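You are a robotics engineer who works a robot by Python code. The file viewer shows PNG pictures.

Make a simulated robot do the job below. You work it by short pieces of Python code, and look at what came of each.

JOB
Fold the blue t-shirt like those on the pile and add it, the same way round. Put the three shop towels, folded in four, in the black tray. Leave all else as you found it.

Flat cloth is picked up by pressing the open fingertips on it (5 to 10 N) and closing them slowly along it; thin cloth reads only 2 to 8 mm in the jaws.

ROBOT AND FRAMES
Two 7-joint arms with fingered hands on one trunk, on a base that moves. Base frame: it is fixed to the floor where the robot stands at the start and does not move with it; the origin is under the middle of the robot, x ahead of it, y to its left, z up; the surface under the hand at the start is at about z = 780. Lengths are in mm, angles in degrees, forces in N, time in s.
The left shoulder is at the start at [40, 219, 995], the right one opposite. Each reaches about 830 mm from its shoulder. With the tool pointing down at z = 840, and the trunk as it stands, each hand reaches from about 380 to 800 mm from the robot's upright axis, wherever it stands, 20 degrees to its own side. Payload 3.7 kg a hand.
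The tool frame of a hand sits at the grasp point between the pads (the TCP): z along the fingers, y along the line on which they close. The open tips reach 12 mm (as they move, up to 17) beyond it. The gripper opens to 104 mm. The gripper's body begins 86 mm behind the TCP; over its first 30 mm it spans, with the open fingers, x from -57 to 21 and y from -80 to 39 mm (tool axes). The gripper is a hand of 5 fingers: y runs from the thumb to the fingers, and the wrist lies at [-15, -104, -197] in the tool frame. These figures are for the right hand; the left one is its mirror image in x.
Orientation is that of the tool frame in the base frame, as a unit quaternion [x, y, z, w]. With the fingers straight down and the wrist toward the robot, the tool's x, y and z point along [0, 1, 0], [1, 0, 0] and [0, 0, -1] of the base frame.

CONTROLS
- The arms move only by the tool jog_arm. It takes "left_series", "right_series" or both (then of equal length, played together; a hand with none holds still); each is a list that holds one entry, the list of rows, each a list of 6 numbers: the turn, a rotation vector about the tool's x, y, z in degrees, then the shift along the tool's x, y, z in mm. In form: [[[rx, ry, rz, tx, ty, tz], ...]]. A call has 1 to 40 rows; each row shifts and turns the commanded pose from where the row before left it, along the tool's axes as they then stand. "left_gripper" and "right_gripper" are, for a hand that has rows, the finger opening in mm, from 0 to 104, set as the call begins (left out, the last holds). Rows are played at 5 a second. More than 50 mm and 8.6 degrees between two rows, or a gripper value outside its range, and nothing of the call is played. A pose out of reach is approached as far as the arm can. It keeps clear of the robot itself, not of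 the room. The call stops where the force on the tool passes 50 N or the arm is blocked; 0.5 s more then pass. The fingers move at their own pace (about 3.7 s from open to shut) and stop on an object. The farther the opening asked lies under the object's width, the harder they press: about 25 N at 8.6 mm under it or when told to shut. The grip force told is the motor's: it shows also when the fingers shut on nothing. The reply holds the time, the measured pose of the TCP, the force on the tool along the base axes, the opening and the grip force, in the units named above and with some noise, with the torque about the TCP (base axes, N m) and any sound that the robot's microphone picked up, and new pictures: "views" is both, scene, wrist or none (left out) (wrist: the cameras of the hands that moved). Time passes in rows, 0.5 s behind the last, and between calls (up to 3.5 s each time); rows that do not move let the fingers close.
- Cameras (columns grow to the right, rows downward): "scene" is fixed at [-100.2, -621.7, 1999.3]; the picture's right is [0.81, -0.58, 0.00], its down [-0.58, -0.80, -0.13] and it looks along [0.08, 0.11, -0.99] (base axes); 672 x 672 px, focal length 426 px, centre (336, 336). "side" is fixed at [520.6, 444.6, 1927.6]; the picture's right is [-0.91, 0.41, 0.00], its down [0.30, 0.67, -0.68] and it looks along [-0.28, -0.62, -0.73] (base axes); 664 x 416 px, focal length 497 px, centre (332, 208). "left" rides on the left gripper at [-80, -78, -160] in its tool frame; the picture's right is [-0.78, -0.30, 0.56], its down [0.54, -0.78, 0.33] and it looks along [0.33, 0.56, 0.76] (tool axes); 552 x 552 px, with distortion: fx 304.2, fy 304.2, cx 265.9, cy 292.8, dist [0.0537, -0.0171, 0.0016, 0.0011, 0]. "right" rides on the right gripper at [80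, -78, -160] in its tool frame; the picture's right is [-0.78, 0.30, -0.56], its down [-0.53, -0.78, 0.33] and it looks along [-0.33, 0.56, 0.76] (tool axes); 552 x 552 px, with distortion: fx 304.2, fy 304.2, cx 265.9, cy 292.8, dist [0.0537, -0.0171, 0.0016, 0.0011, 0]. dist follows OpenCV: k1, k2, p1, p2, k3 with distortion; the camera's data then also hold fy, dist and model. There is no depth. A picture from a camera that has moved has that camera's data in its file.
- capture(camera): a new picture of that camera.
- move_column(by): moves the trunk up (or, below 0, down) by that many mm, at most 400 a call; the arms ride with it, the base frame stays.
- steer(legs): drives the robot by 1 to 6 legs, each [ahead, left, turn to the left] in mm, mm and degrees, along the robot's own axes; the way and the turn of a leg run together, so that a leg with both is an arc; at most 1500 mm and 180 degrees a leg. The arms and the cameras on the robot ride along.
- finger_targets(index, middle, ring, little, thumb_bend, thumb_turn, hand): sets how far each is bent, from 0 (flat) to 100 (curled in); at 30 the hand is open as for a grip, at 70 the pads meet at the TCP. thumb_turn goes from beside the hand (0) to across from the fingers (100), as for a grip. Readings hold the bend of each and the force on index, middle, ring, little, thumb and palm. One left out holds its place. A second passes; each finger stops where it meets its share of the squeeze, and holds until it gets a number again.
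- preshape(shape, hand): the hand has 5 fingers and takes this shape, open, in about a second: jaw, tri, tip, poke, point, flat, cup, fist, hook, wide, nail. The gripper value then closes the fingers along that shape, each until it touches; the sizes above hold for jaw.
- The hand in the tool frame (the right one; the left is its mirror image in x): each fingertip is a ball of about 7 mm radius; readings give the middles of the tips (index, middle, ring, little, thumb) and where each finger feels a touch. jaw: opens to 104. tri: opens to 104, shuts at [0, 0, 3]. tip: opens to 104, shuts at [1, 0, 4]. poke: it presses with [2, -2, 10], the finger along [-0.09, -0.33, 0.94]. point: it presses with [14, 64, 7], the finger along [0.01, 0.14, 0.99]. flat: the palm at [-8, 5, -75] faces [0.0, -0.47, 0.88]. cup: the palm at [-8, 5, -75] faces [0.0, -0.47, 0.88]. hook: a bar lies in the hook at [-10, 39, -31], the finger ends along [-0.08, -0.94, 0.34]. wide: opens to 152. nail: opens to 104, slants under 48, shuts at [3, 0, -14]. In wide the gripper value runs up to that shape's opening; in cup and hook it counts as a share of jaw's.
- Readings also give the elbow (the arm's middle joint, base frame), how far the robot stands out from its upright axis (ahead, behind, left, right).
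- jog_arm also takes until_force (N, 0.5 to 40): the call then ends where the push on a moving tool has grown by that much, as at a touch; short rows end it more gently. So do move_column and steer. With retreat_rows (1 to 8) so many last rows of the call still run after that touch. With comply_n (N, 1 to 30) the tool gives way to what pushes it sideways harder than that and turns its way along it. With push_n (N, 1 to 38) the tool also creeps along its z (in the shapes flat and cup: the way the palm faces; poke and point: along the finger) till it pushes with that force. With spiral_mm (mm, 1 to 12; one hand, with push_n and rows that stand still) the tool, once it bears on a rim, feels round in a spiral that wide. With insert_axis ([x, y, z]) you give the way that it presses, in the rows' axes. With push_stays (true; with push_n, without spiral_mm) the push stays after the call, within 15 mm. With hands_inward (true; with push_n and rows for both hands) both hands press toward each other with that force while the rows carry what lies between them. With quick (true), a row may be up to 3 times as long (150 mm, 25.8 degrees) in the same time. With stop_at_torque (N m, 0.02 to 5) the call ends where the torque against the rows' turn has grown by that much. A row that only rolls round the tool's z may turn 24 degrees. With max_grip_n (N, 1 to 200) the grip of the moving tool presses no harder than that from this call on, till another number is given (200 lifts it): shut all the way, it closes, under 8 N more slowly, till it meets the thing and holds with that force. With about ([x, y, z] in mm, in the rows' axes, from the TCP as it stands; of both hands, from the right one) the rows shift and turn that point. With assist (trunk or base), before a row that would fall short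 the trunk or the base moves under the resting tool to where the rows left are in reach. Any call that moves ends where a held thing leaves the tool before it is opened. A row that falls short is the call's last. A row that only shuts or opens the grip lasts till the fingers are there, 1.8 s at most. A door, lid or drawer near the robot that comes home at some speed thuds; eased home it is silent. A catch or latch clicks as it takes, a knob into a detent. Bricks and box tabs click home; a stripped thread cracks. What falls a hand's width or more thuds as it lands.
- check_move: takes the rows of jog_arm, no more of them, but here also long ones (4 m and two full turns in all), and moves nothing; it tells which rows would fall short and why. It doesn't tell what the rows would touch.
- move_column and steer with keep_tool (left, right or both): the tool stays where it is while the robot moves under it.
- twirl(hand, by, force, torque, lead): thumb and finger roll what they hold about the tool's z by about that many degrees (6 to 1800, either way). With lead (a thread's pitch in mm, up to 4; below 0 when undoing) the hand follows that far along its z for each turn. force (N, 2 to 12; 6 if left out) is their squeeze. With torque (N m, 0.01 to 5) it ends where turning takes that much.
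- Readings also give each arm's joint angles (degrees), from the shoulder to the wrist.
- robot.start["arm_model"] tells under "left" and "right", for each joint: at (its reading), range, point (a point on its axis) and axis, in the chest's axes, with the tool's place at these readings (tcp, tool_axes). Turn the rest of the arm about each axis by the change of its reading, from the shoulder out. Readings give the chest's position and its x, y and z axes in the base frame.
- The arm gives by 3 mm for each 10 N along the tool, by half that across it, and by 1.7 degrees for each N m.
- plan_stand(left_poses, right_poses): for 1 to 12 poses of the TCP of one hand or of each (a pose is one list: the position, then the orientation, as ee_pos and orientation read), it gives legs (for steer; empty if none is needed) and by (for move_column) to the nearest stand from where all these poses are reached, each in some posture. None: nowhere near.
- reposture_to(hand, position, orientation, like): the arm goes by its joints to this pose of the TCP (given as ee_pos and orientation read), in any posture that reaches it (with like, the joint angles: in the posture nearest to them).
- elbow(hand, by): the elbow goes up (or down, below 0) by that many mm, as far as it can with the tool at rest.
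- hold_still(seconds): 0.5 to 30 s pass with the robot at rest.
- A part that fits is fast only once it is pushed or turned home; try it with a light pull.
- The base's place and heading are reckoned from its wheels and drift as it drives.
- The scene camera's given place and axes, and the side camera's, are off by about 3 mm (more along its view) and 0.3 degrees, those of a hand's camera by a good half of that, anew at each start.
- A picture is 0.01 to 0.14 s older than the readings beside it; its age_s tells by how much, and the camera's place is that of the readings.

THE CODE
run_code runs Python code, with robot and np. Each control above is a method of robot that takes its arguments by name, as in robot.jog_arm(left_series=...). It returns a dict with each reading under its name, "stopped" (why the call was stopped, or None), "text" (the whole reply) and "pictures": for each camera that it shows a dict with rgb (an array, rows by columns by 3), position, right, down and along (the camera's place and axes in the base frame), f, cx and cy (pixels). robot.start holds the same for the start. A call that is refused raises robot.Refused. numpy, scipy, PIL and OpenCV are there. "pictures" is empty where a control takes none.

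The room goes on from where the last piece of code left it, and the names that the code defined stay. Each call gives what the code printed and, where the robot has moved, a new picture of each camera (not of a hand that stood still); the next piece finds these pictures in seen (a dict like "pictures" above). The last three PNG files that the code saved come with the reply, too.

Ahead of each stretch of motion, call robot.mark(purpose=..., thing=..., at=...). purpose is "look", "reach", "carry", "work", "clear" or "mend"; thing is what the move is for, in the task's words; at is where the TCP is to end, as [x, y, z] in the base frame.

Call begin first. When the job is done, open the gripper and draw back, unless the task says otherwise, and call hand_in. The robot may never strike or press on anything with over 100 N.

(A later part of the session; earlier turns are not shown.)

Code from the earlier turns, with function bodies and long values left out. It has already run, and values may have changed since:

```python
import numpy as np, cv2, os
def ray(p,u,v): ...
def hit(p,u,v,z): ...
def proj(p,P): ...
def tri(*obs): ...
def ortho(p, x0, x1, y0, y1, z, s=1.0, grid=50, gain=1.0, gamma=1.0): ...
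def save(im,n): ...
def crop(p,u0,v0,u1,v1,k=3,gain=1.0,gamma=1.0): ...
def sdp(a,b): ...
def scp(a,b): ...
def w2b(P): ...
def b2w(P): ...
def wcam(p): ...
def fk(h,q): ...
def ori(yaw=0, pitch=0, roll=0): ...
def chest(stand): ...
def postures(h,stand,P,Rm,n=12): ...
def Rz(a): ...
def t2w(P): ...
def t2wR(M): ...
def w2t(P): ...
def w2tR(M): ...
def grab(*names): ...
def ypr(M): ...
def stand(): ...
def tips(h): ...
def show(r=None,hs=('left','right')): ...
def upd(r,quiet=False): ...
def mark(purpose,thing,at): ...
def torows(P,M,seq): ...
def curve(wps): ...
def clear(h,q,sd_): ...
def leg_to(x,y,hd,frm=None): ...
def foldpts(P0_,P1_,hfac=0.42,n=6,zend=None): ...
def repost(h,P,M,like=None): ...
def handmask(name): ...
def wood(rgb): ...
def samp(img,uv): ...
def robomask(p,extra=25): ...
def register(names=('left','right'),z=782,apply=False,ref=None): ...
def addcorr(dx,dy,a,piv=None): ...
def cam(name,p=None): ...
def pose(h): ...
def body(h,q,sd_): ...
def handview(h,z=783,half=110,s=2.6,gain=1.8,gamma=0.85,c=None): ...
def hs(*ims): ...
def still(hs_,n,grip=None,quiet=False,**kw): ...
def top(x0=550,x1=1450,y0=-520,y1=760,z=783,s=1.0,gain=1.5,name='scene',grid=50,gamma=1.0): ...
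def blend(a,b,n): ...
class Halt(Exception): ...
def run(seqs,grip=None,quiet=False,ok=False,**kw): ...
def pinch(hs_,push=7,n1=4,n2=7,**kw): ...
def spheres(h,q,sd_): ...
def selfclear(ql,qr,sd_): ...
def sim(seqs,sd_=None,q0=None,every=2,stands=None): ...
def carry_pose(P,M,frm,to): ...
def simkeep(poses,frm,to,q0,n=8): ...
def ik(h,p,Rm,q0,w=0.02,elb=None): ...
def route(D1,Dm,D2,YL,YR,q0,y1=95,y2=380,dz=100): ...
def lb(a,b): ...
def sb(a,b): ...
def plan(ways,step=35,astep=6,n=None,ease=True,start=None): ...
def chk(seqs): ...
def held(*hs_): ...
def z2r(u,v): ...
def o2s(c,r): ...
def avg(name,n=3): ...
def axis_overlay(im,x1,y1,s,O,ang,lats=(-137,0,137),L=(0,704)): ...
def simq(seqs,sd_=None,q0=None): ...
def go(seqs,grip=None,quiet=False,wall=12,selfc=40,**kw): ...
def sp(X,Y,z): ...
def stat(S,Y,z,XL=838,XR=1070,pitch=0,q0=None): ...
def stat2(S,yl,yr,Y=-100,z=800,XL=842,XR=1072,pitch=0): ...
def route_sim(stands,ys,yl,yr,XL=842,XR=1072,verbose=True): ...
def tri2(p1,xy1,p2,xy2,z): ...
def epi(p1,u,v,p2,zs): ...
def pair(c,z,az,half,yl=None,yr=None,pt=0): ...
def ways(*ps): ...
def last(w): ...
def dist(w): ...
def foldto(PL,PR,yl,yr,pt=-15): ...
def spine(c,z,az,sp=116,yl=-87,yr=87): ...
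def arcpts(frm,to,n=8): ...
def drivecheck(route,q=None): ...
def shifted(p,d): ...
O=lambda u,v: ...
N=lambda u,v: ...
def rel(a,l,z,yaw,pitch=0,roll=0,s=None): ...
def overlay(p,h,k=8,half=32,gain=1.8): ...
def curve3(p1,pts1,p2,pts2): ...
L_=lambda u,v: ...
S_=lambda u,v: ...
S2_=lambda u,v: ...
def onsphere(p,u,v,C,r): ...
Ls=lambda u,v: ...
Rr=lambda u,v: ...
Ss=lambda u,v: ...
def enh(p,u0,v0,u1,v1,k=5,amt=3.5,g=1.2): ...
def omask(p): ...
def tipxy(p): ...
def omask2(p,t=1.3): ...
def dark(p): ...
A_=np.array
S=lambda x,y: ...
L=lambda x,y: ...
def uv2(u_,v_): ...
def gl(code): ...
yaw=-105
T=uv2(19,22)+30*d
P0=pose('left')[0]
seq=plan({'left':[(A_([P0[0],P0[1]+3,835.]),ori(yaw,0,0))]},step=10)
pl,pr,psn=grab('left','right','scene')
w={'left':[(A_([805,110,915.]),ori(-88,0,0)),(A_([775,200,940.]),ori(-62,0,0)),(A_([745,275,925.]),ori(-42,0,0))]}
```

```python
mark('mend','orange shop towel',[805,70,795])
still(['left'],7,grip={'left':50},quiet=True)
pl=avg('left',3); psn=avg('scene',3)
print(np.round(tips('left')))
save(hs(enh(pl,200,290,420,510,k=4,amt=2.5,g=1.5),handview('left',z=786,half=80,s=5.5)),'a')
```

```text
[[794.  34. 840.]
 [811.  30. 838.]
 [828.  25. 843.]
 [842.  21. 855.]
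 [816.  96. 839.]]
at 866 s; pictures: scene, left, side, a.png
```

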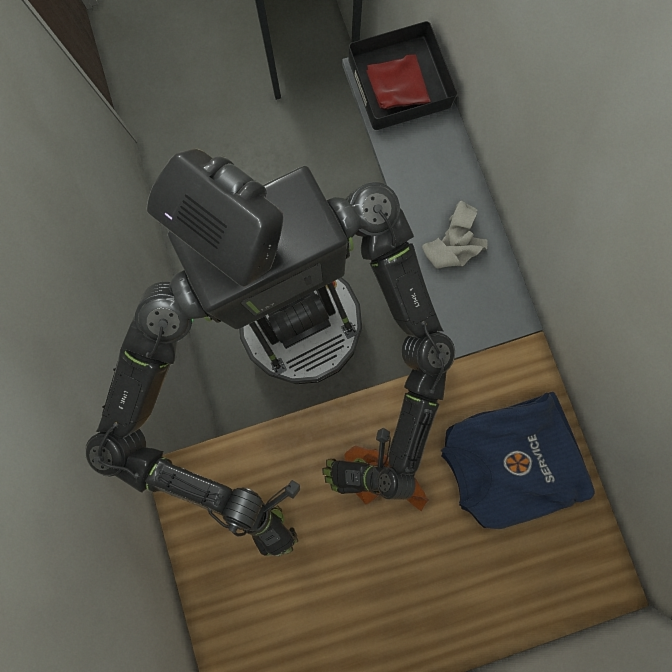

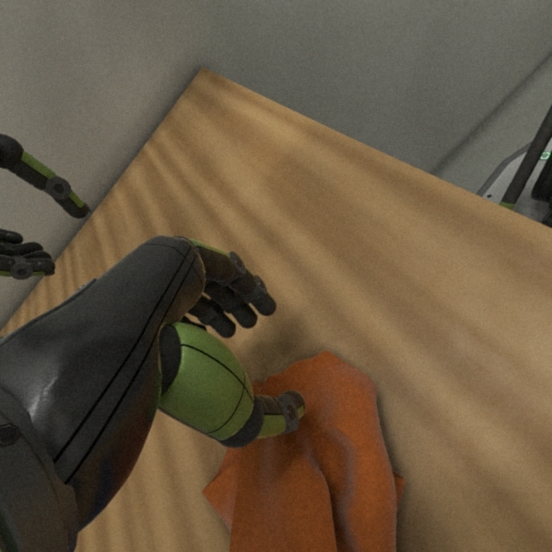

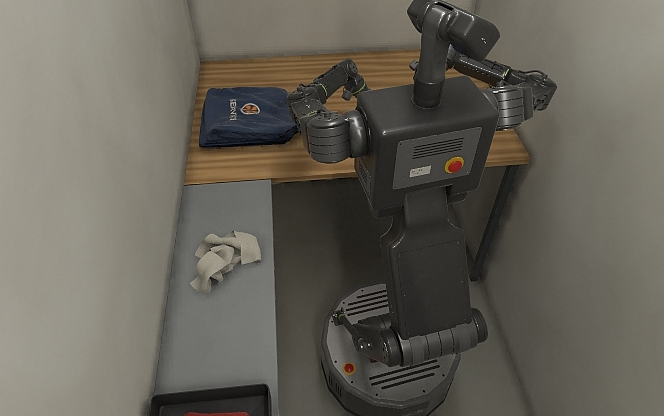

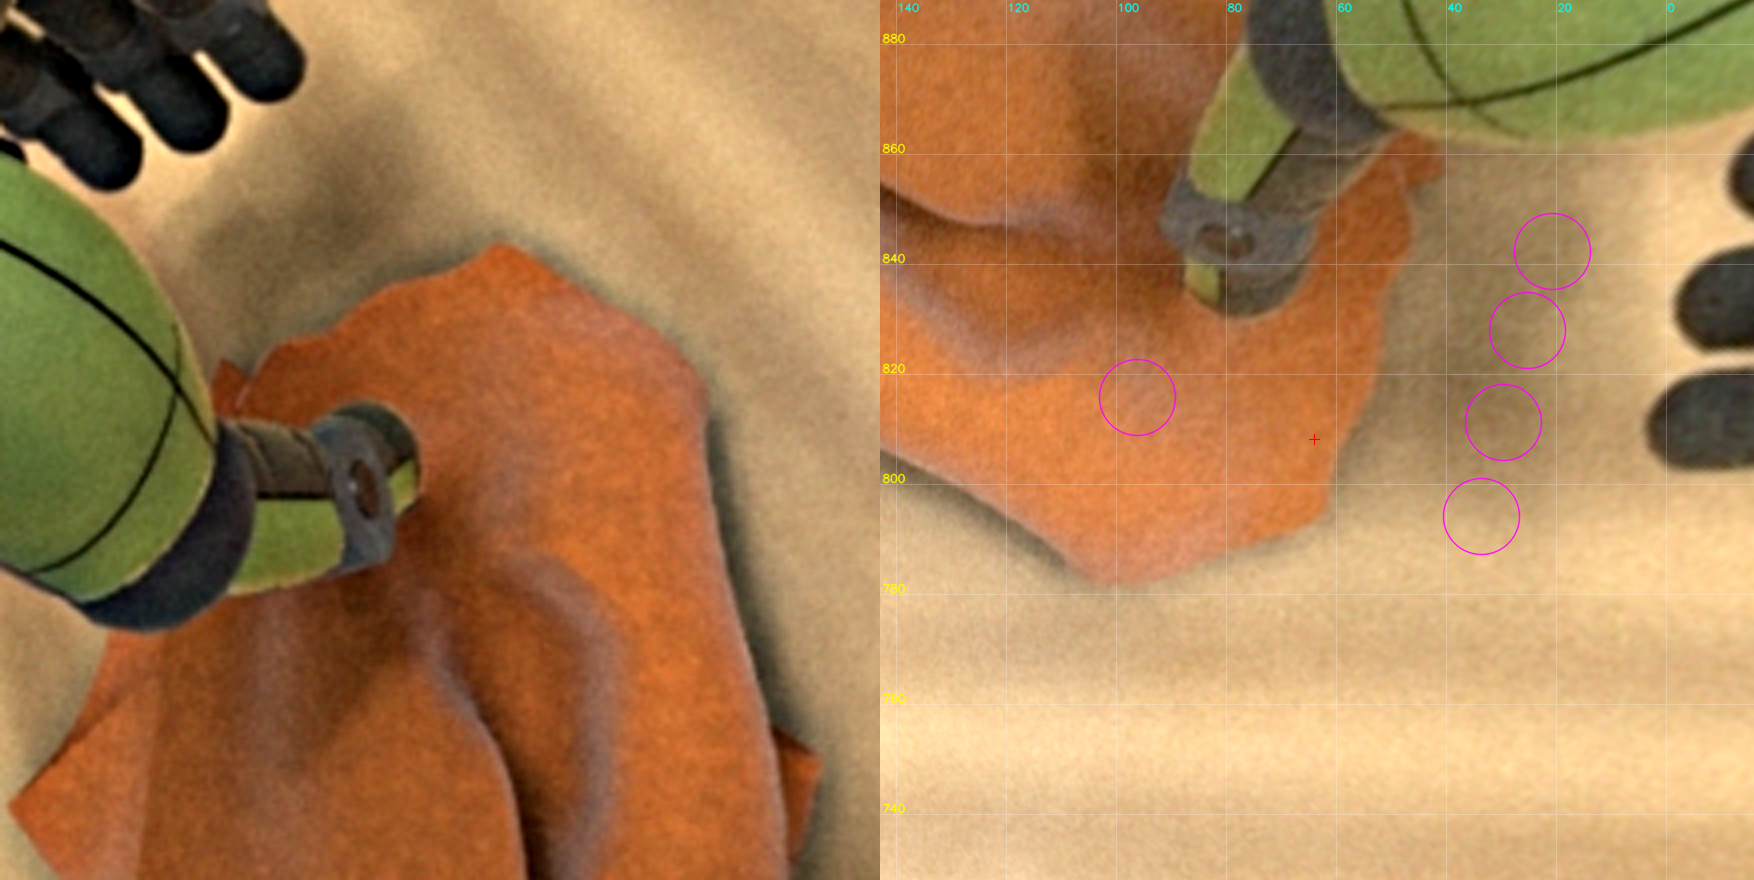

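```python
yaw=-116
w={'left':[(A_([803,82,835.]),ori(yaw,0,0)),(A_([801,82,802.]),ori(yaw,0,0))]}
seq=plan(w,step=10); r=go(seq,grip={'left':42})
pl=avg('left',3)
print(np.round(tips('left')))
save(hs(enh(pl,200,270,420,490,k=4,amt=2.5,g=1.5),handview('left',z=790,half=80,s=5.5)),'a')
```

```text
sim left 8 rows (76, 'palm-table', 7) ikerr 0.1 q [69, -6, -89, 28, 115, -77, -102] elb [ 600.  264. 1089.]
   self (116, 'Lpalm-Rcam', 0)
t 868.3 stand [ 304.6   36.2   10.5 1202.2] out [630.0, 310.0, 270.0, 540.0] 
left [801.5  82.7 801.8] ypr [-115.9   -0.2   -0.2] F [0.5 0.2 0.4] w 42.5 g 0.0 ff [0.1, 0.0, 0.1, 0.0, 0.0, 0.0] elb [ 596.  271. 1079.] q [66, -4, -79, 31, 104, -79, -99]
right [ 886.5 -114.8  914.6] ypr [11.9 -0.4  0.2] F [-0.8 -0.4 -0.8] w 39.2 g 0.1 ff [0.0, 0.1, 0.0, 0.1, 0.0, 0.0] elb [ 600. -376. 1091.] q [55, 52, -60, 103, 44, -69, 46]
[[783.  61. 798.]
 [799.  53. 798.]
 [814.  44. 802.]
 [827.  37. 814.]
 [813. 108. 799.]]
at 868 s; pictures: scene, left, side, a.png
```

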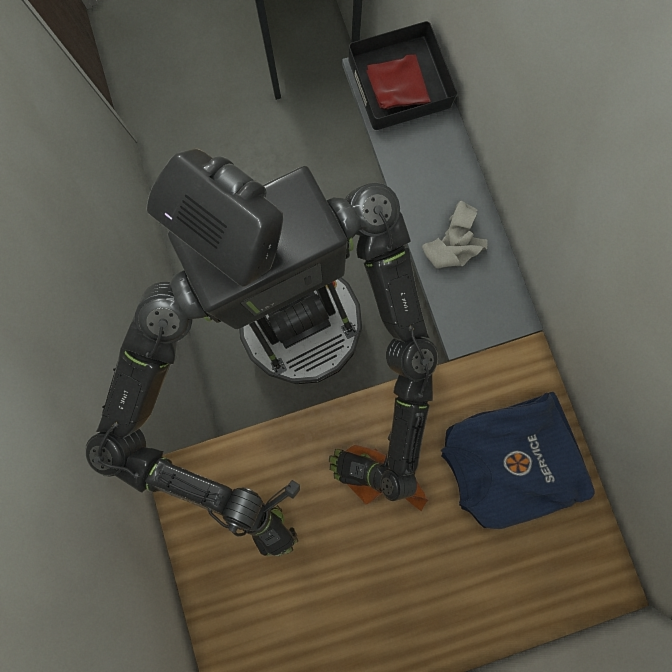

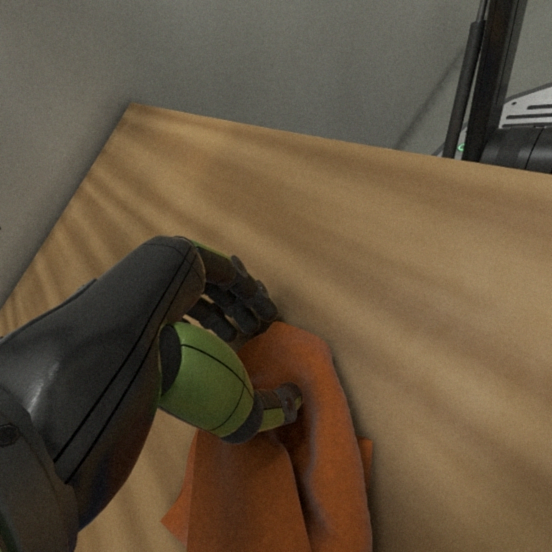

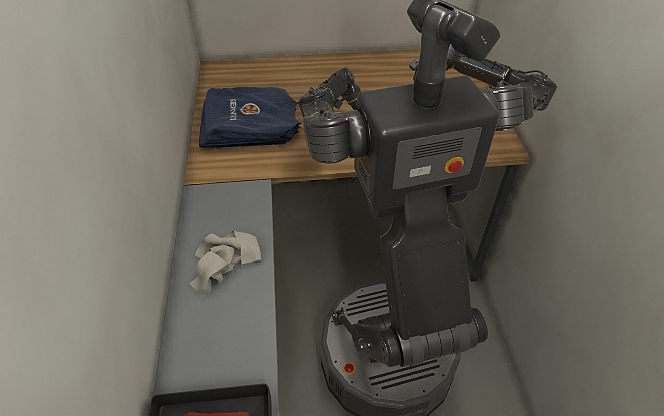

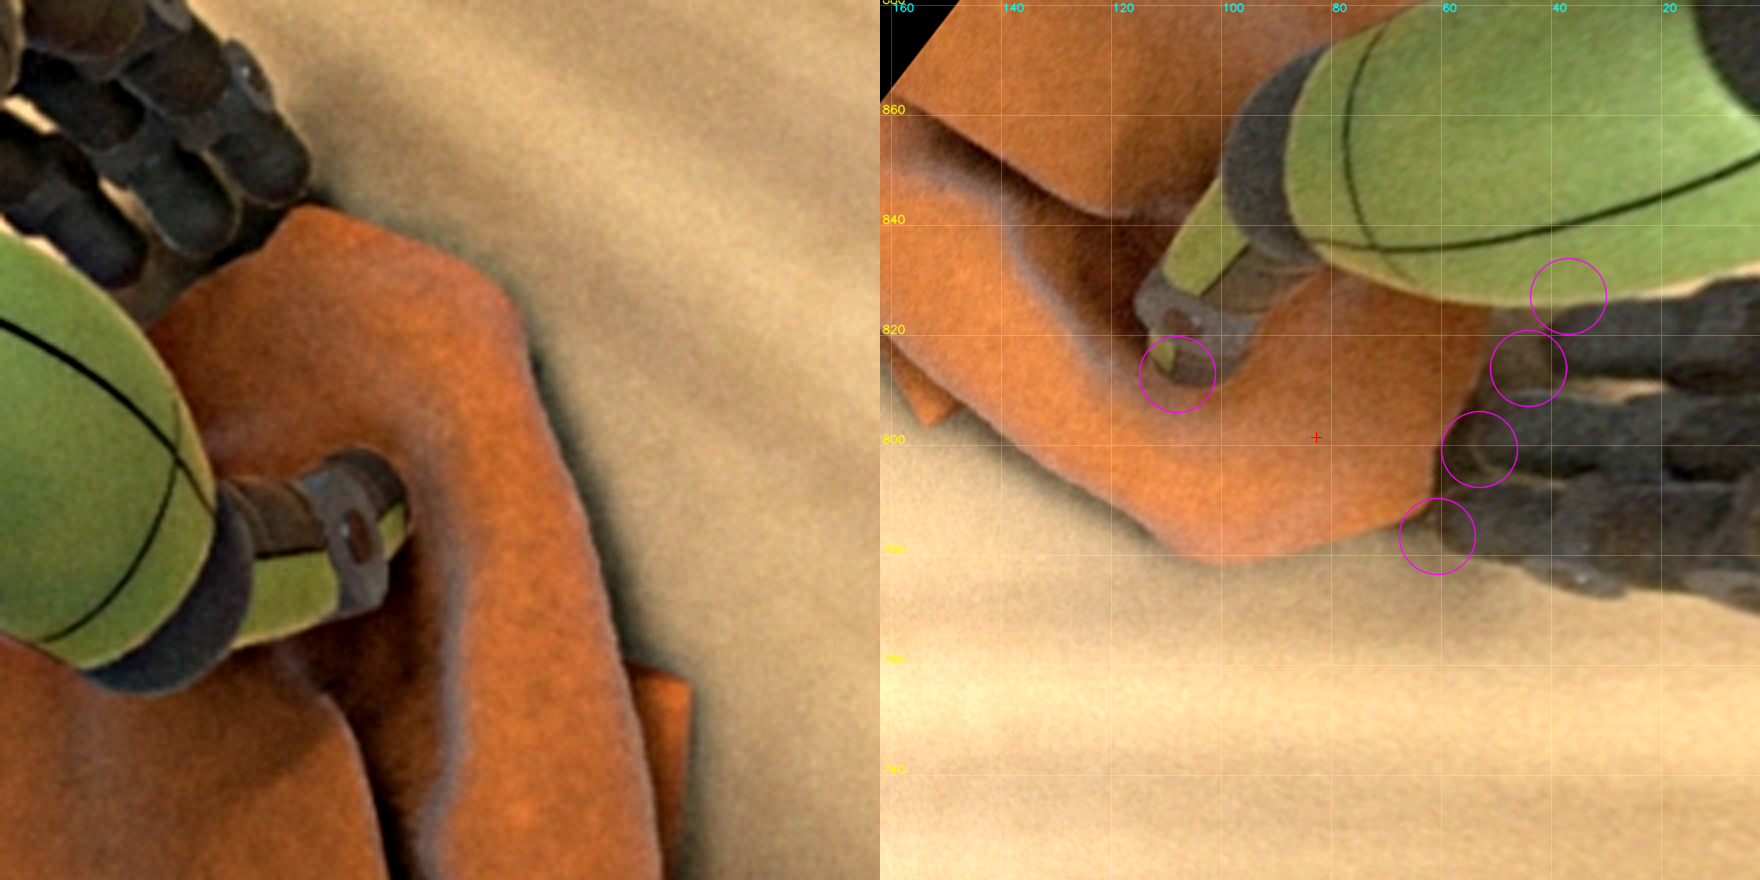

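```python
seq=plan({'left':[(A_([801,82,798.]),ori(yaw,0,0))]},n=2); r=go(seq,quiet=True)
still(['left'],10,grip={'left':0})
seq=plan({'left':[(A_([801,88,845.]),ori(yaw+4,0,0))]},step=10); r=go(seq)
pl=avg('left',3)
save(enh(pl,180,270,440,530,k=4,amt=2.5,g=1.5),'a')
```

```text
t 873.4 stand [ 304.6   36.2   10.5 1202.3] out [630.0, 310.0, 280.0, 540.0] 
left [801.2  81.3 798.9] ypr [-115.9    0.3    0. ] F [0.2 0.1 0.5] w 0.0 g 25.1 ff [0.0, 0.1, 0.0, 0.1, 0.0, 0.1] elb [ 595.  267. 1078.] q [66, -4, -78, 30, 104, -79, -100]
right [ 886.5 -114.7  914.6] ypr [11.9 -0.4  0.2] F [-0.6 -0.4 -0.6] w 39.2 g 0.1 ff [0.0, 0.1, 0.0, 0.0, 0.0, 0.0] elb [ 600. -376. 1091.] q [55, 52, -60, 103, 44, -69, 46]
sim left 7 rows (76, 'palm-table', 0) ikerr 0.1 q [72, 2, -87, 44, 114, -75, -89] elb [ 602.  310. 1105.]
   self (124, 'Lpalm-Rcam', 6)
t 875.2 stand [ 304.6   36.2   10.5 1202.5] out [630.0, 310.0, 290.0, 540.0] 
left [800.2  88.4 844.2] ypr [-112.2   -0.2    0.2] F [ 0.2 -0.3 -0.3] w 0.0 g 25.2 ff [0.0, 0.0, 0.0, 0.1, 0.0, 0.1] elb [ 595.  314. 1092.] q [69, 4, -79, 46, 106, -78, -87]
right [ 886.5 -114.7  914.6] ypr [11.9 -0.4  0.2] F [-0.8 -0.4 -0.5] w 39.2 g 0.1 ff [0.0, 0.0, 0.0, 0.0, 0.1, 0.1] elb [ 600. -376. 1092.] q [55, 52, -60, 103, 44, -69, 46]
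at 875 s; pictures: scene, left, side, a.png
```

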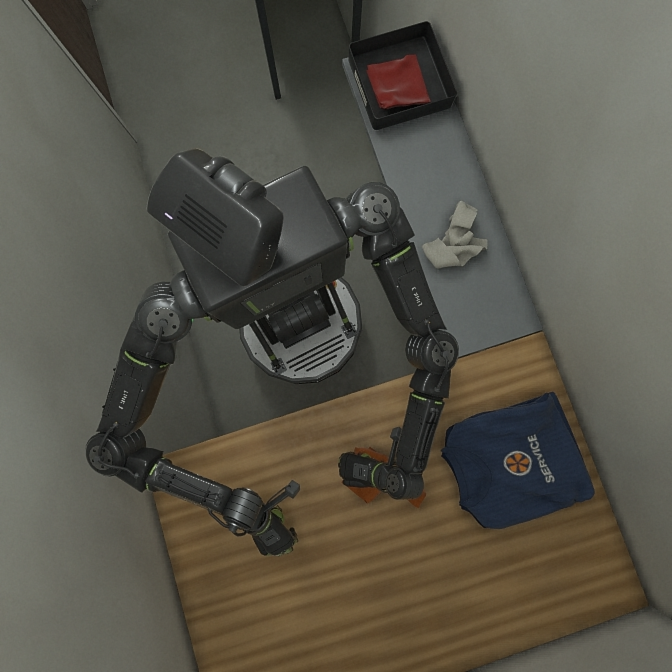

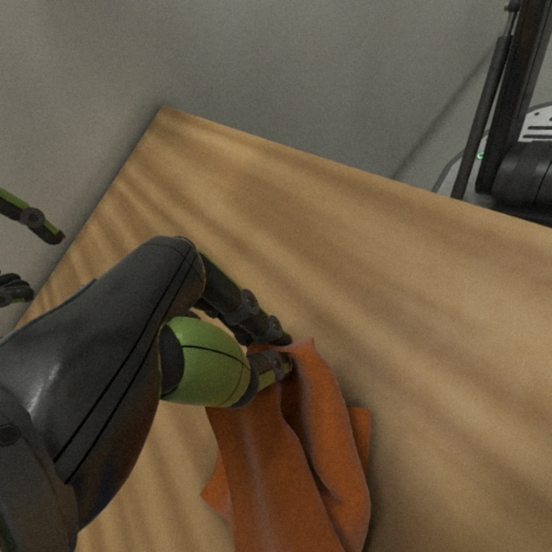

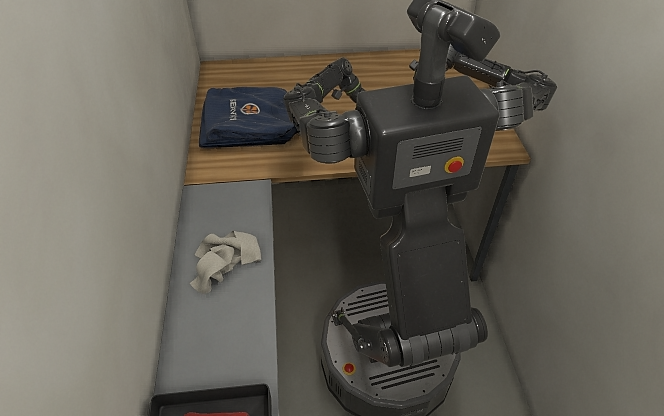

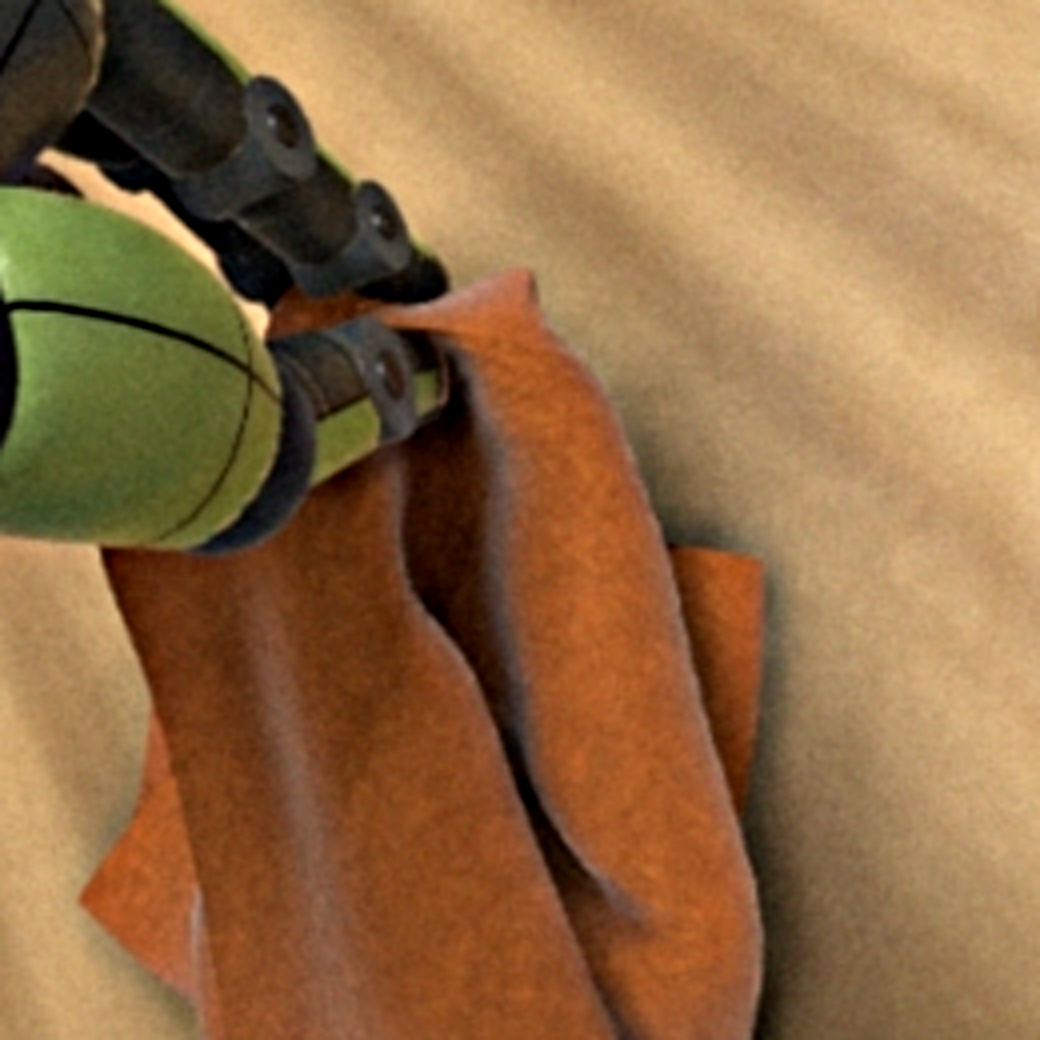

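```python
mark('work','orange shop towel',[745,275,925])
w={'left':[(A_([800,130,925.]),ori(-92,0,0)),(A_([772,210,945.]),ori(-62,0,0)),(A_([742,280,930.]),ori(-38,0,0))]}
seq=plan(w,step=22); r=go(seq); held('left')
pl,pr,psn=grab('left','right','scene')
save(hs(ortho(pl,680,1040,-20,320,790,s=2.2,gain=1.5),ortho(psn,680,1040,-20,320,790,s=2.2,gain=1.5)),'a')
```

```text
sim left 17 rows (120, 'elb-Lwall', 16) ikerr 0.0 q [73, 55, -83, 109, 74, -50, 7] elb [ 445.  540. 1147.]
   self (113, 'Lpalm-Rcam', 2)
t 879.1 stand [ 304.6   36.2   10.5 1202.5] out [610.0, 320.0, 540.0, 540.0] 
left [740.9 281.1 930.3] ypr [-38.   -0.   -0.4] F [0.4 0.  0.1] w 0.0 g 24.7 ff [0.1, 0.0, 0.0, 0.1, 0.1, 0.0] elb [ 440.  539. 1143.] q [71, 56, -80, 110, 75, -51, 6]
right [ 886.3 -113.8  914.8] ypr [11.9 -0.4  0.2] F [-1.1 -0.6 -0.7] w 39.2 g 0.1 ff [0.0, 0.0, 0.0, 0.1, 0.1, 0.1] elb [ 600. -376. 1091.] q [55, 52, -60, 102, 44, -69, 46]
at 879 s; pictures: scene, left, side, a.png
```

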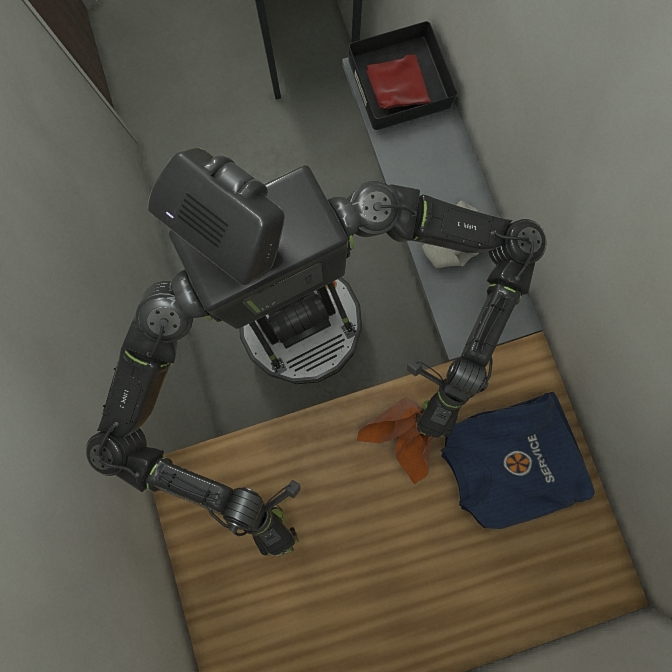

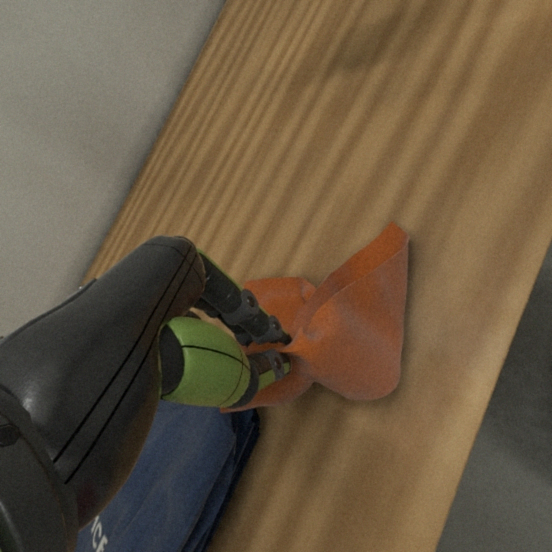

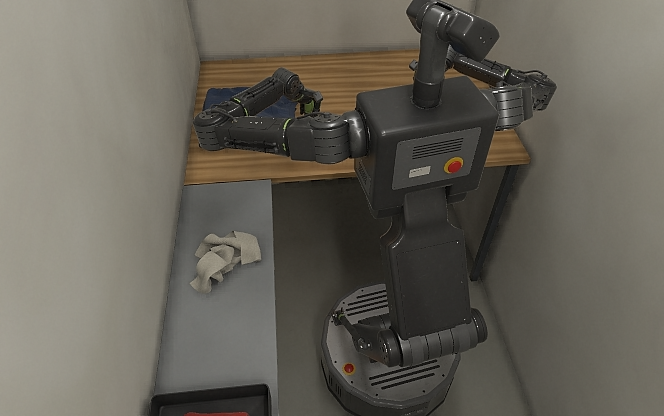

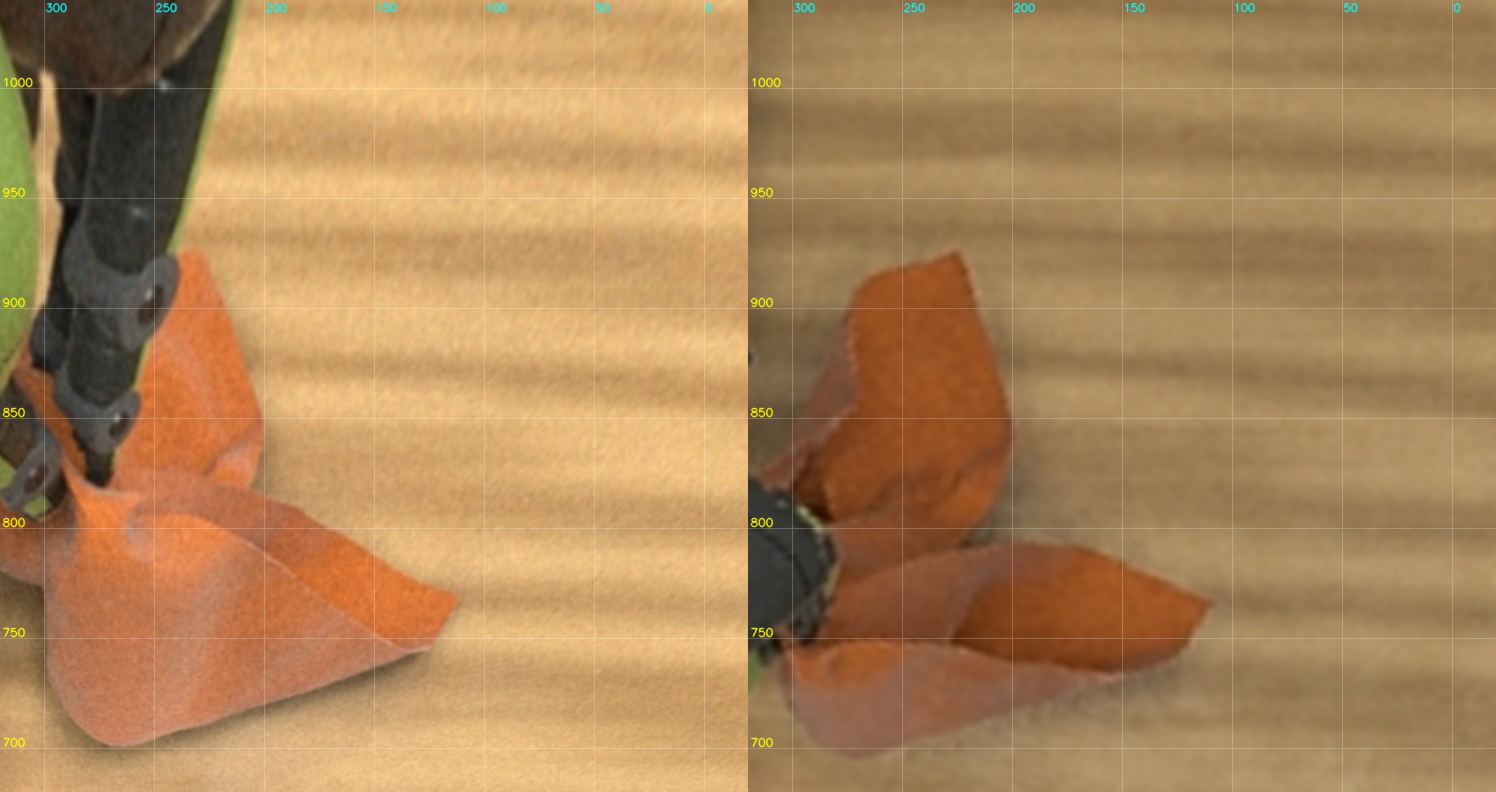

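```python
w={'left':[(A_([790,262,1030.]),ori(-38,3,0)),(A_([850,235,1160.]),ori(-36,10,0))],
   'right':[(A_([870,-50,915.]),ori(16,0,25)),(A_([850,35,915.]),ori(22,0,50))]}
seq=plan(w,step=22); sim(seq)
mark('reach','orange shop towel',[850,170,890])
r=go(seq,grip={'right':44}); r=robot.hold_still(seconds=0.8); upd(r); held('left')
pl,pr,psn,psd=grab('left','right','scene','side')
u,v=proj(psn,np.array([850,200,950.])); u=int(u);v=int(v)
save(hs(crop(pl,0,0,552,552,k=1.3,gain=1.4),crop(pr,0,0,552,552,k=1.3,gain=1.6)),'a')
```

```text
sim left 15 rows (120, 'elb-Lwall', 0) ikerr 0.0 q [93, 37, -70, 87, 88, -65, 4] elb [ 529.  483. 1224.]
sim right 15 rows (29, 'elb-Rwall', 4) ikerr 0.0 q [41, 42, -48, 89, 89, -41, 24] elb [ 587. -338. 1027.]
   self (230, 'Relb-chest', 14)
sim left 15 rows (120, 'elb-Lwall', 0) ikerr 0.0 q [93, 37, -70, 87, 88, -65, 4] elb [ 529.  483. 1224.]
sim right 15 rows (29, 'elb-Rwall', 4) ikerr 0.0 q [41, 42, -48, 89, 89, -41, 24] elb [ 587. -338. 1027.]
   self (230, 'Relb-chest', 14)
t 883.3 stand [ 304.6   36.2   10.5 1202.1] out [620.0, 310.0, 480.0, 500.0] 
left [ 848.7  233.5 1160.6] ypr [-35.9  10.2   0.6] F [ 0.1  0.6 -0.1] w 0.0 g 24.8 ff [0.0, 0.0, 0.1, 0.1, 0.1, 0.0] elb [ 525.  485. 1226.] q [94, 38, -70, 89, 88, -65, 5]
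right [850.4  34.8 915.2] ypr [22.   0.1 49.9] F [-0.8 -0.6 -0.8] w 42.9 g 0.0 ff [0.0, 0.1, 0.1, 0.0, 0.0, 0.1] elb [ 588. -343. 1029.] q [42, 43, -49, 90, 89, -40, 25]
t 884.3 stand [ 304.6   36.2   10.5 1202.1] out [620.0, 310.0, 480.0, 500.0] 
left [ 848.6  233.6 1160.4] ypr [-35.9  10.2   0.6] F [ 0.1  0.6 -0.1] w 0.0 g 25.2 ff [0.1, 0.0, 0.0, 0.0, 0.0, 0.1] elb [ 525.  485. 1226.] q [94, 38, -70, 89, 88, -65, 5]
right [850.4  34.8 915.2] ypr [22.   0.1 49.9] F [-0.6 -0.5 -0.5] w 42.9 g 0.1 ff [0.0, 0.0, 0.0, 0.1, 0.0, 0.0] elb [ 588. -343. 1029.] q [42, 43, -49, 90, 89, -40, 25]
at 884 s; pictures: scene, right, left, side, a.png
```

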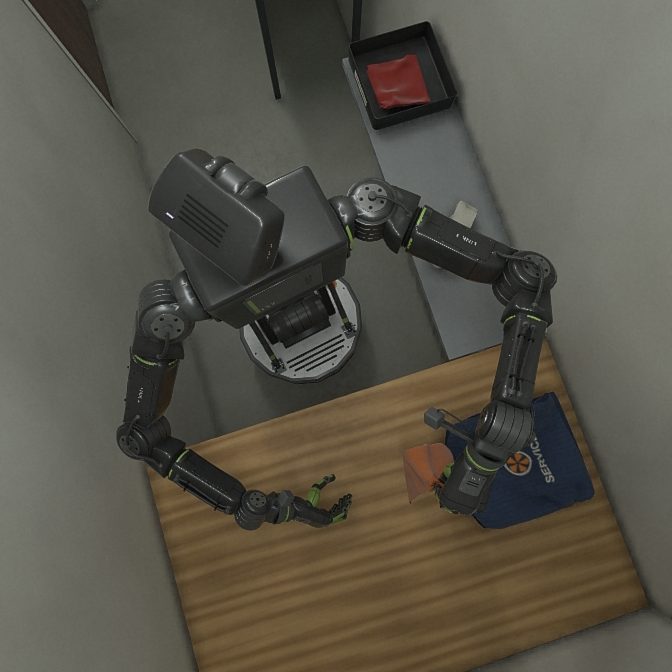

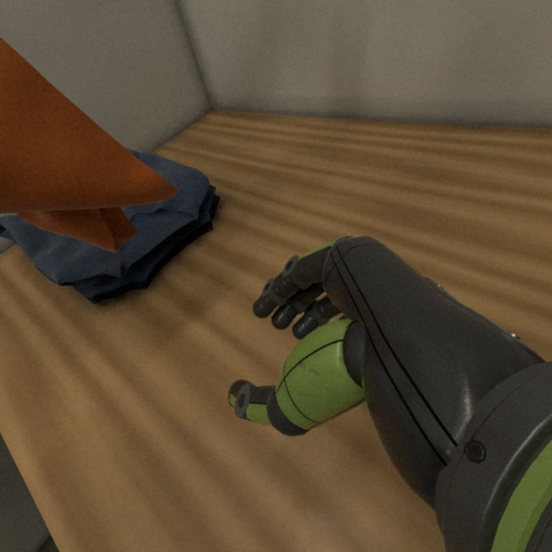

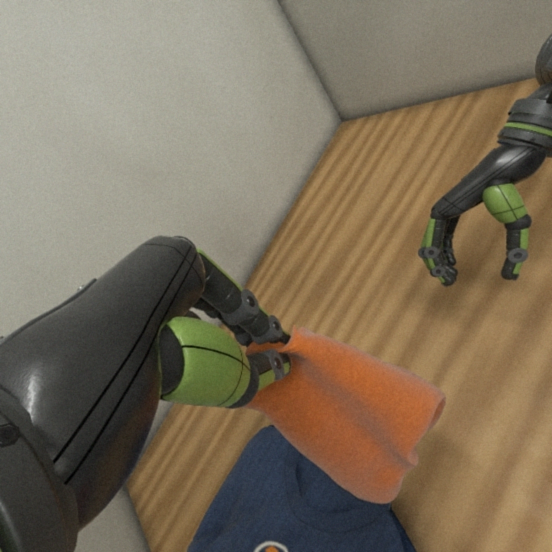

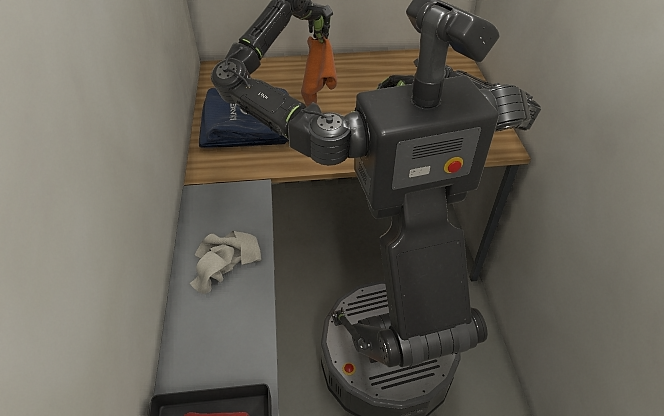

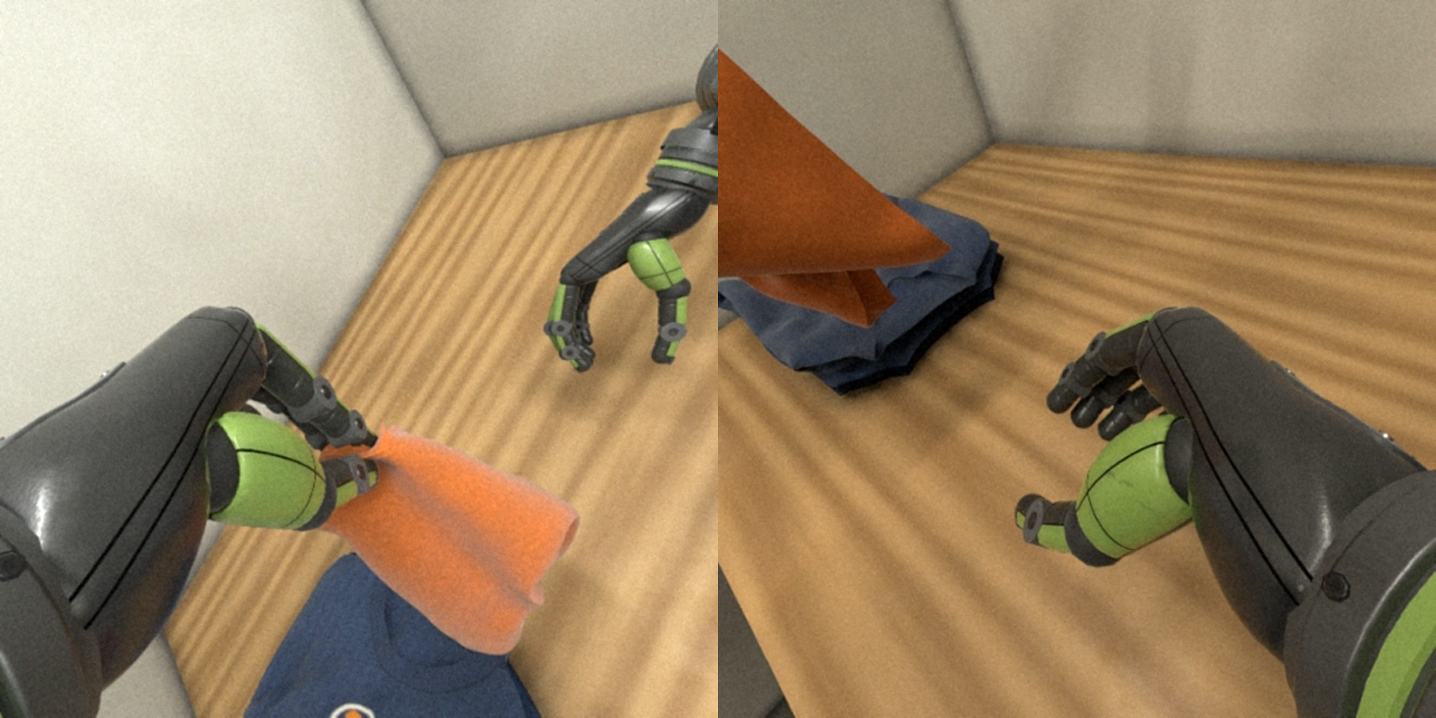

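```python
pl=avg('left',4); pr=avg('right',4); psn=avg('scene',5); psd=avg('side',6)
save(hs(enh(pl,200,290,460,520,k=3,amt=2.5,g=1.2),enh(pr,0,30,230,260,k=3,amt=2.5,g=1.9)),'a')
save(hs(enh(psd,280,0,370,115,k=7,amt=2.5,g=1.4),enh(psn,385,415,485,530,k=7,amt=2.5,g=1.4)),'b')
```

```text
at 884 s; pictures: a.png, b.png
```

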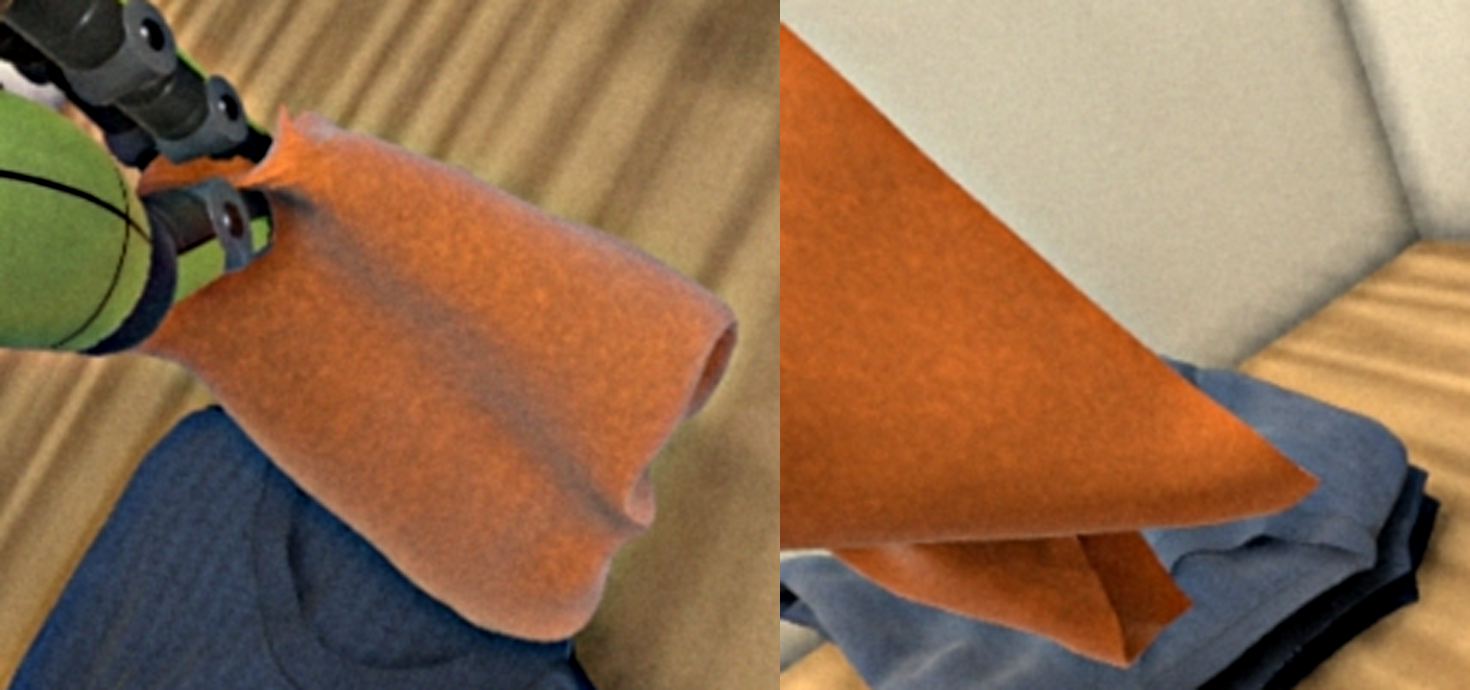

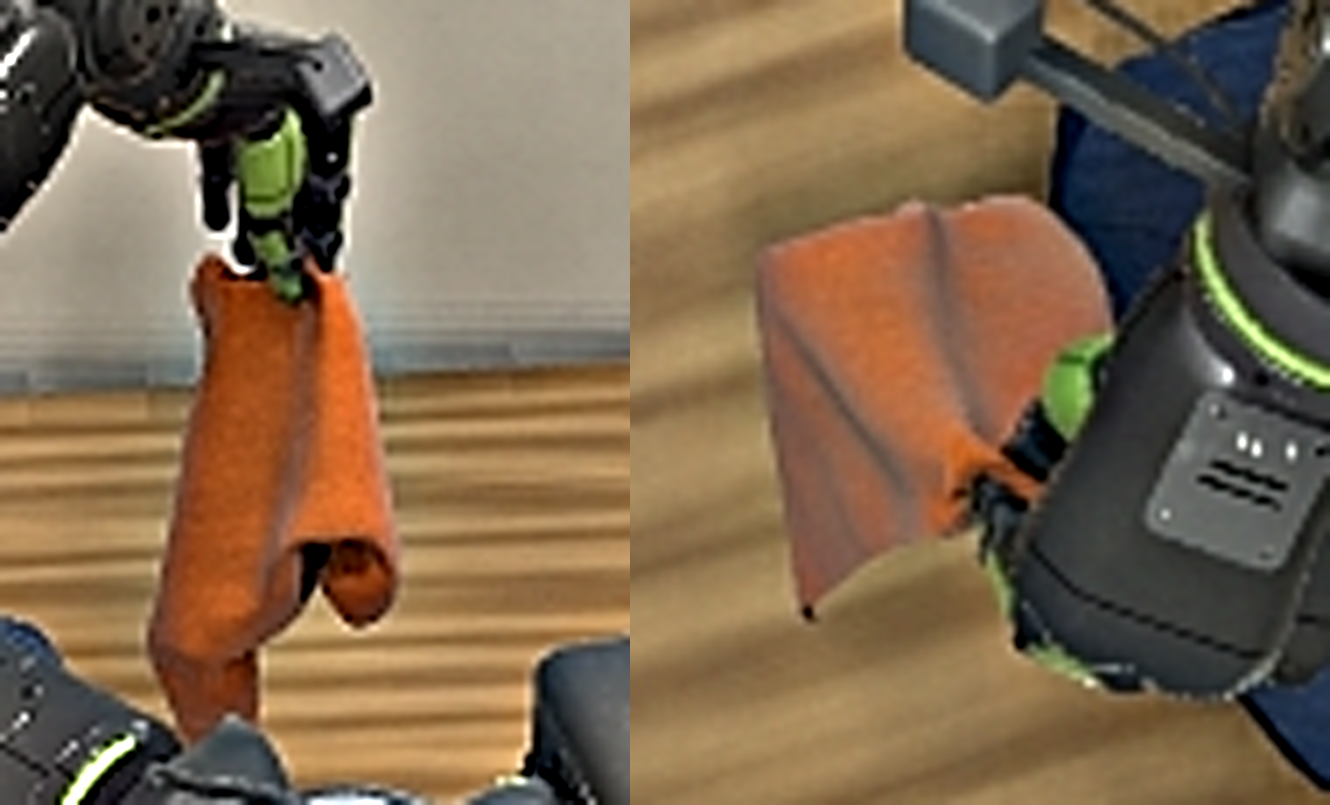

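```python
rp=lambda x,y:((x-780)/3,30+y/3); lp=lambda x,y:(200+x/3,290+y/3); sdp=lambda x,y:(280+x/7,y/7); snp=lambda x,y:(385+(x-630)/7,415+y/7)
Cc=tri((pr,*rp(1318,483)),(psn,*snp(808,615))); print('C',Cc, 'side px',(proj(psd,Cc[0])-[280,0])*7,'left px',(proj(pl,Cc[0])-[200,290])*3)
print('right lobe',tri((pl,*lp(735,320)),(psn,*snp(762,255)),(psd,*sdp(390,548))))
print('mid notch',tri((pl,*lp(648,520)),(psn,*snp(915,203)),(psd,*sdp(297,545))))
print('left lobe',tri((pl,*lp(560,638)),(psn,*snp(1025,198)),(psd,*sdp(200,665))))
print('top right',tri((pl,*lp(283,108)),(psd,*sdp(335,275))))
e1=[rp(*q) for q in [(1318,483),(1250,425),(1160,355),(1050,260),(920,145),(790,30)]]
e2=[snp(*q) for q in [(808,615),(840,582),(880,556),(925,538),(965,522)]]
print(curve3(pr,e1,psn,e2))
for z in (860,880,900): print(z,np.round(hit(pr,*rp(1190,605),z)),np.round(hit(pr,*rp(1125,665),z)),(proj(psd,hit(pr,*rp(1190,605),z))-[280,0])*7)
```

```text
C (array([924.2, 184.9, 949.2]), [0.3, 0.3]) side px [379.47106618 577.25265524] left px [460.2904292  177.75588077]
right lobe (array([ 787.4,  197.8, 1052.5]), [2.6, 1.5, 2.0])
mid notch (array([ 784. ,  244.6, 1060.7]), [4.5, 3.6, 6.0])
left lobe (array([808.5, 290.9, 985.5]), [4.8, 3.3, 8.0])
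top right (array([ 847.8,  213.9, 1155.1]), [0.2, 0.2])
[(array([924.2, 184.9, 949.2]), 0.6), (array([915.1, 186.8, 973.1]), 0.0), (array([904.8, 191.4, 997.4]), 0.2), (array([ 895.1,  195.6, 1023.9]), 0.0), (array([ 886.2,  199.6, 1049.9]), 0.0), (array([ 879.2,  204.1, 1071.3]), 0.0)]
860 [912. 335. 860.] [872. 329. 860.] [ 92.02328207 757.84480045]
880 [902. 299. 880.] [866. 293. 880.] [161.25818321 732.08652824]
900 [893. 263. 900.] [860. 258. 900.] [231.95257155 705.78526589]
at 884 s; pictures: none, as the robot has not moved
```

```python
mark('mend','orange shop towel',[830,150,975])
w={'left':[(A_([850,233,1160.]),ori(-72,10,0)),(A_([850,233,1160.]),ori(-106,10,0))],
   'right':[(A_([845,35,950.]),ori(16,0,50)),(A_([840,40,985.]),ori(12,0,50))]}
seq=plan(w,step=22,astep=5)
r=go(seq,grip={'right':30}); r=robot.hold_still(seconds=1.0); upd(r); held('left')
pl,pr,psn,psd=avg('left',2),avg('right',4),avg('scene',3),avg('side',3)
save(enh(pr,0,20,330,400,k=2.5 if False else 3,amt=2.5,g=1.9),'a')
save(hs(enh(psd,280,0,370,115,k=7,amt=2.5,g=1.4),enh(psn,365,415,465,530,k=7,amt=2.5,g=1.4)),'b')
```

```text
sim left 18 rows (173, 'elb-Lwall', 0) ikerr 9.7 q [103, 2, -90, 8, 139, -113, -95] elb [ 609.  312. 1271.]
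sim right 18 rows (42, 'elb-Rwall', 17) ikerr 0.0 q [44, 47, -47, 105, 67, -43, 58] elb [ 587. -360. 1050.]
   self (187, 'Lelb-head', 17)
Traceback (most recent call last):
  File "code291", line 5, in <module>
    r=go(seq,grip={'right':30}); r=robot.hold_still(seconds=1.0); upd(r); held('left')
  File "code121", line 11, in go
    if c<wall or s_<selfc or e>1.5: raise Halt('predicted too tight')
                                    ^^^^^^^^^^^^^^^^^^^^^^^^^^^^^^^^^
Halt: predicted too tight
at 884 s; pictures: none, as the robot has not moved
```

```python
w={'left':[(A_([825,225,1145.]),ori(-70,12,0)),(A_([800,215,1130.]),ori(-100,14,0))],
   'right':[(A_([830,30,940.]),ori(18,0,50)),(A_([805,25,955.]),ori(14,0,50))]}
seq=plan(w,step=22,astep=5)
r=go(seq,grip={'right':30}); r=robot.hold_still(seconds=1.0); upd(r); held('left')
pl,pr,psn,psd=avg('left',2),avg('right',4),avg('scene',3),avg('side',3)
save(enh(pr,0,20,330,400,k=3,amt=2.5,g=1.9),'a')
save(hs(enh(psd,280,0,370,115,k=7,amt=2.5,g=1.4),enh(psn,350,405,450,520,k=7,amt=2.5,g=1.4)),'b')
```

```text
sim left 16 rows (172, 'elb-Lwall', 0) ikerr 0.0 q [91, 25, -70, 57, 129, -94, -71] elb [ 571.  431. 1212.]
sim right 16 rows (22, 'elb-Rwall', 15) ikerr 0.0 q [36, 52, -47, 110, 68, -38, 55] elb [ 559. -382. 1045.]
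   self (225, 'Lif-Rcam', 15)
t 887.8 stand [ 304.6   36.2   10.5 1200.7] out [650.0, 320.0, 410.0, 540.0] 
left [ 800.2  213.9 1130. ] ypr [-99.7  14.4  -0.3] F [-0.1  0.1  0.2] w 0.0 g 25.4 ff [0.0, 0.0, 0.1, 0.1, 0.1, 0.1] elb [ 574.  424. 1191.] q [86, 24, -59, 58, 121, -98, -67]
right [804.3  25.  954.5] ypr [13.8 -0.2 50.1] F [-0.4 -0.3 -0.8] w 30.3 g 0.0 ff [0.0, 0.0, 0.0, 0.0, 0.0, 0.0] elb [ 559. -385. 1045.] q [37, 52, -47, 111, 66, -38, 57]
t 888.9 stand [ 304.6   36.2   10.5 1200.7] out [650.0, 320.0, 410.0, 540.0] 
left [ 800.2  214.1 1130. ] ypr [-99.6  14.3  -0.3] F [0.  0.  0.3] w 0.0 g 25.6 ff [0.0, 0.1, 0.1, 0.0, 0.0, 0.1] elb [ 574.  424. 1192.] q [86, 24, -59, 58, 121, -98, -67]
right [804.4  25.1 954.5] ypr [13.8 -0.2 50.1] F [-0.4 -0.6 -1. ] w 30.3 g 0.0 ff [0.0, 0.0, 0.0, 0.0, 0.1, 0.0] elb [ 560. -385. 1045.] q [37, 52, -47, 111, 67, -38, 57]
at 892 s; pictures: scene, right, left, side, a.png, b.png
```

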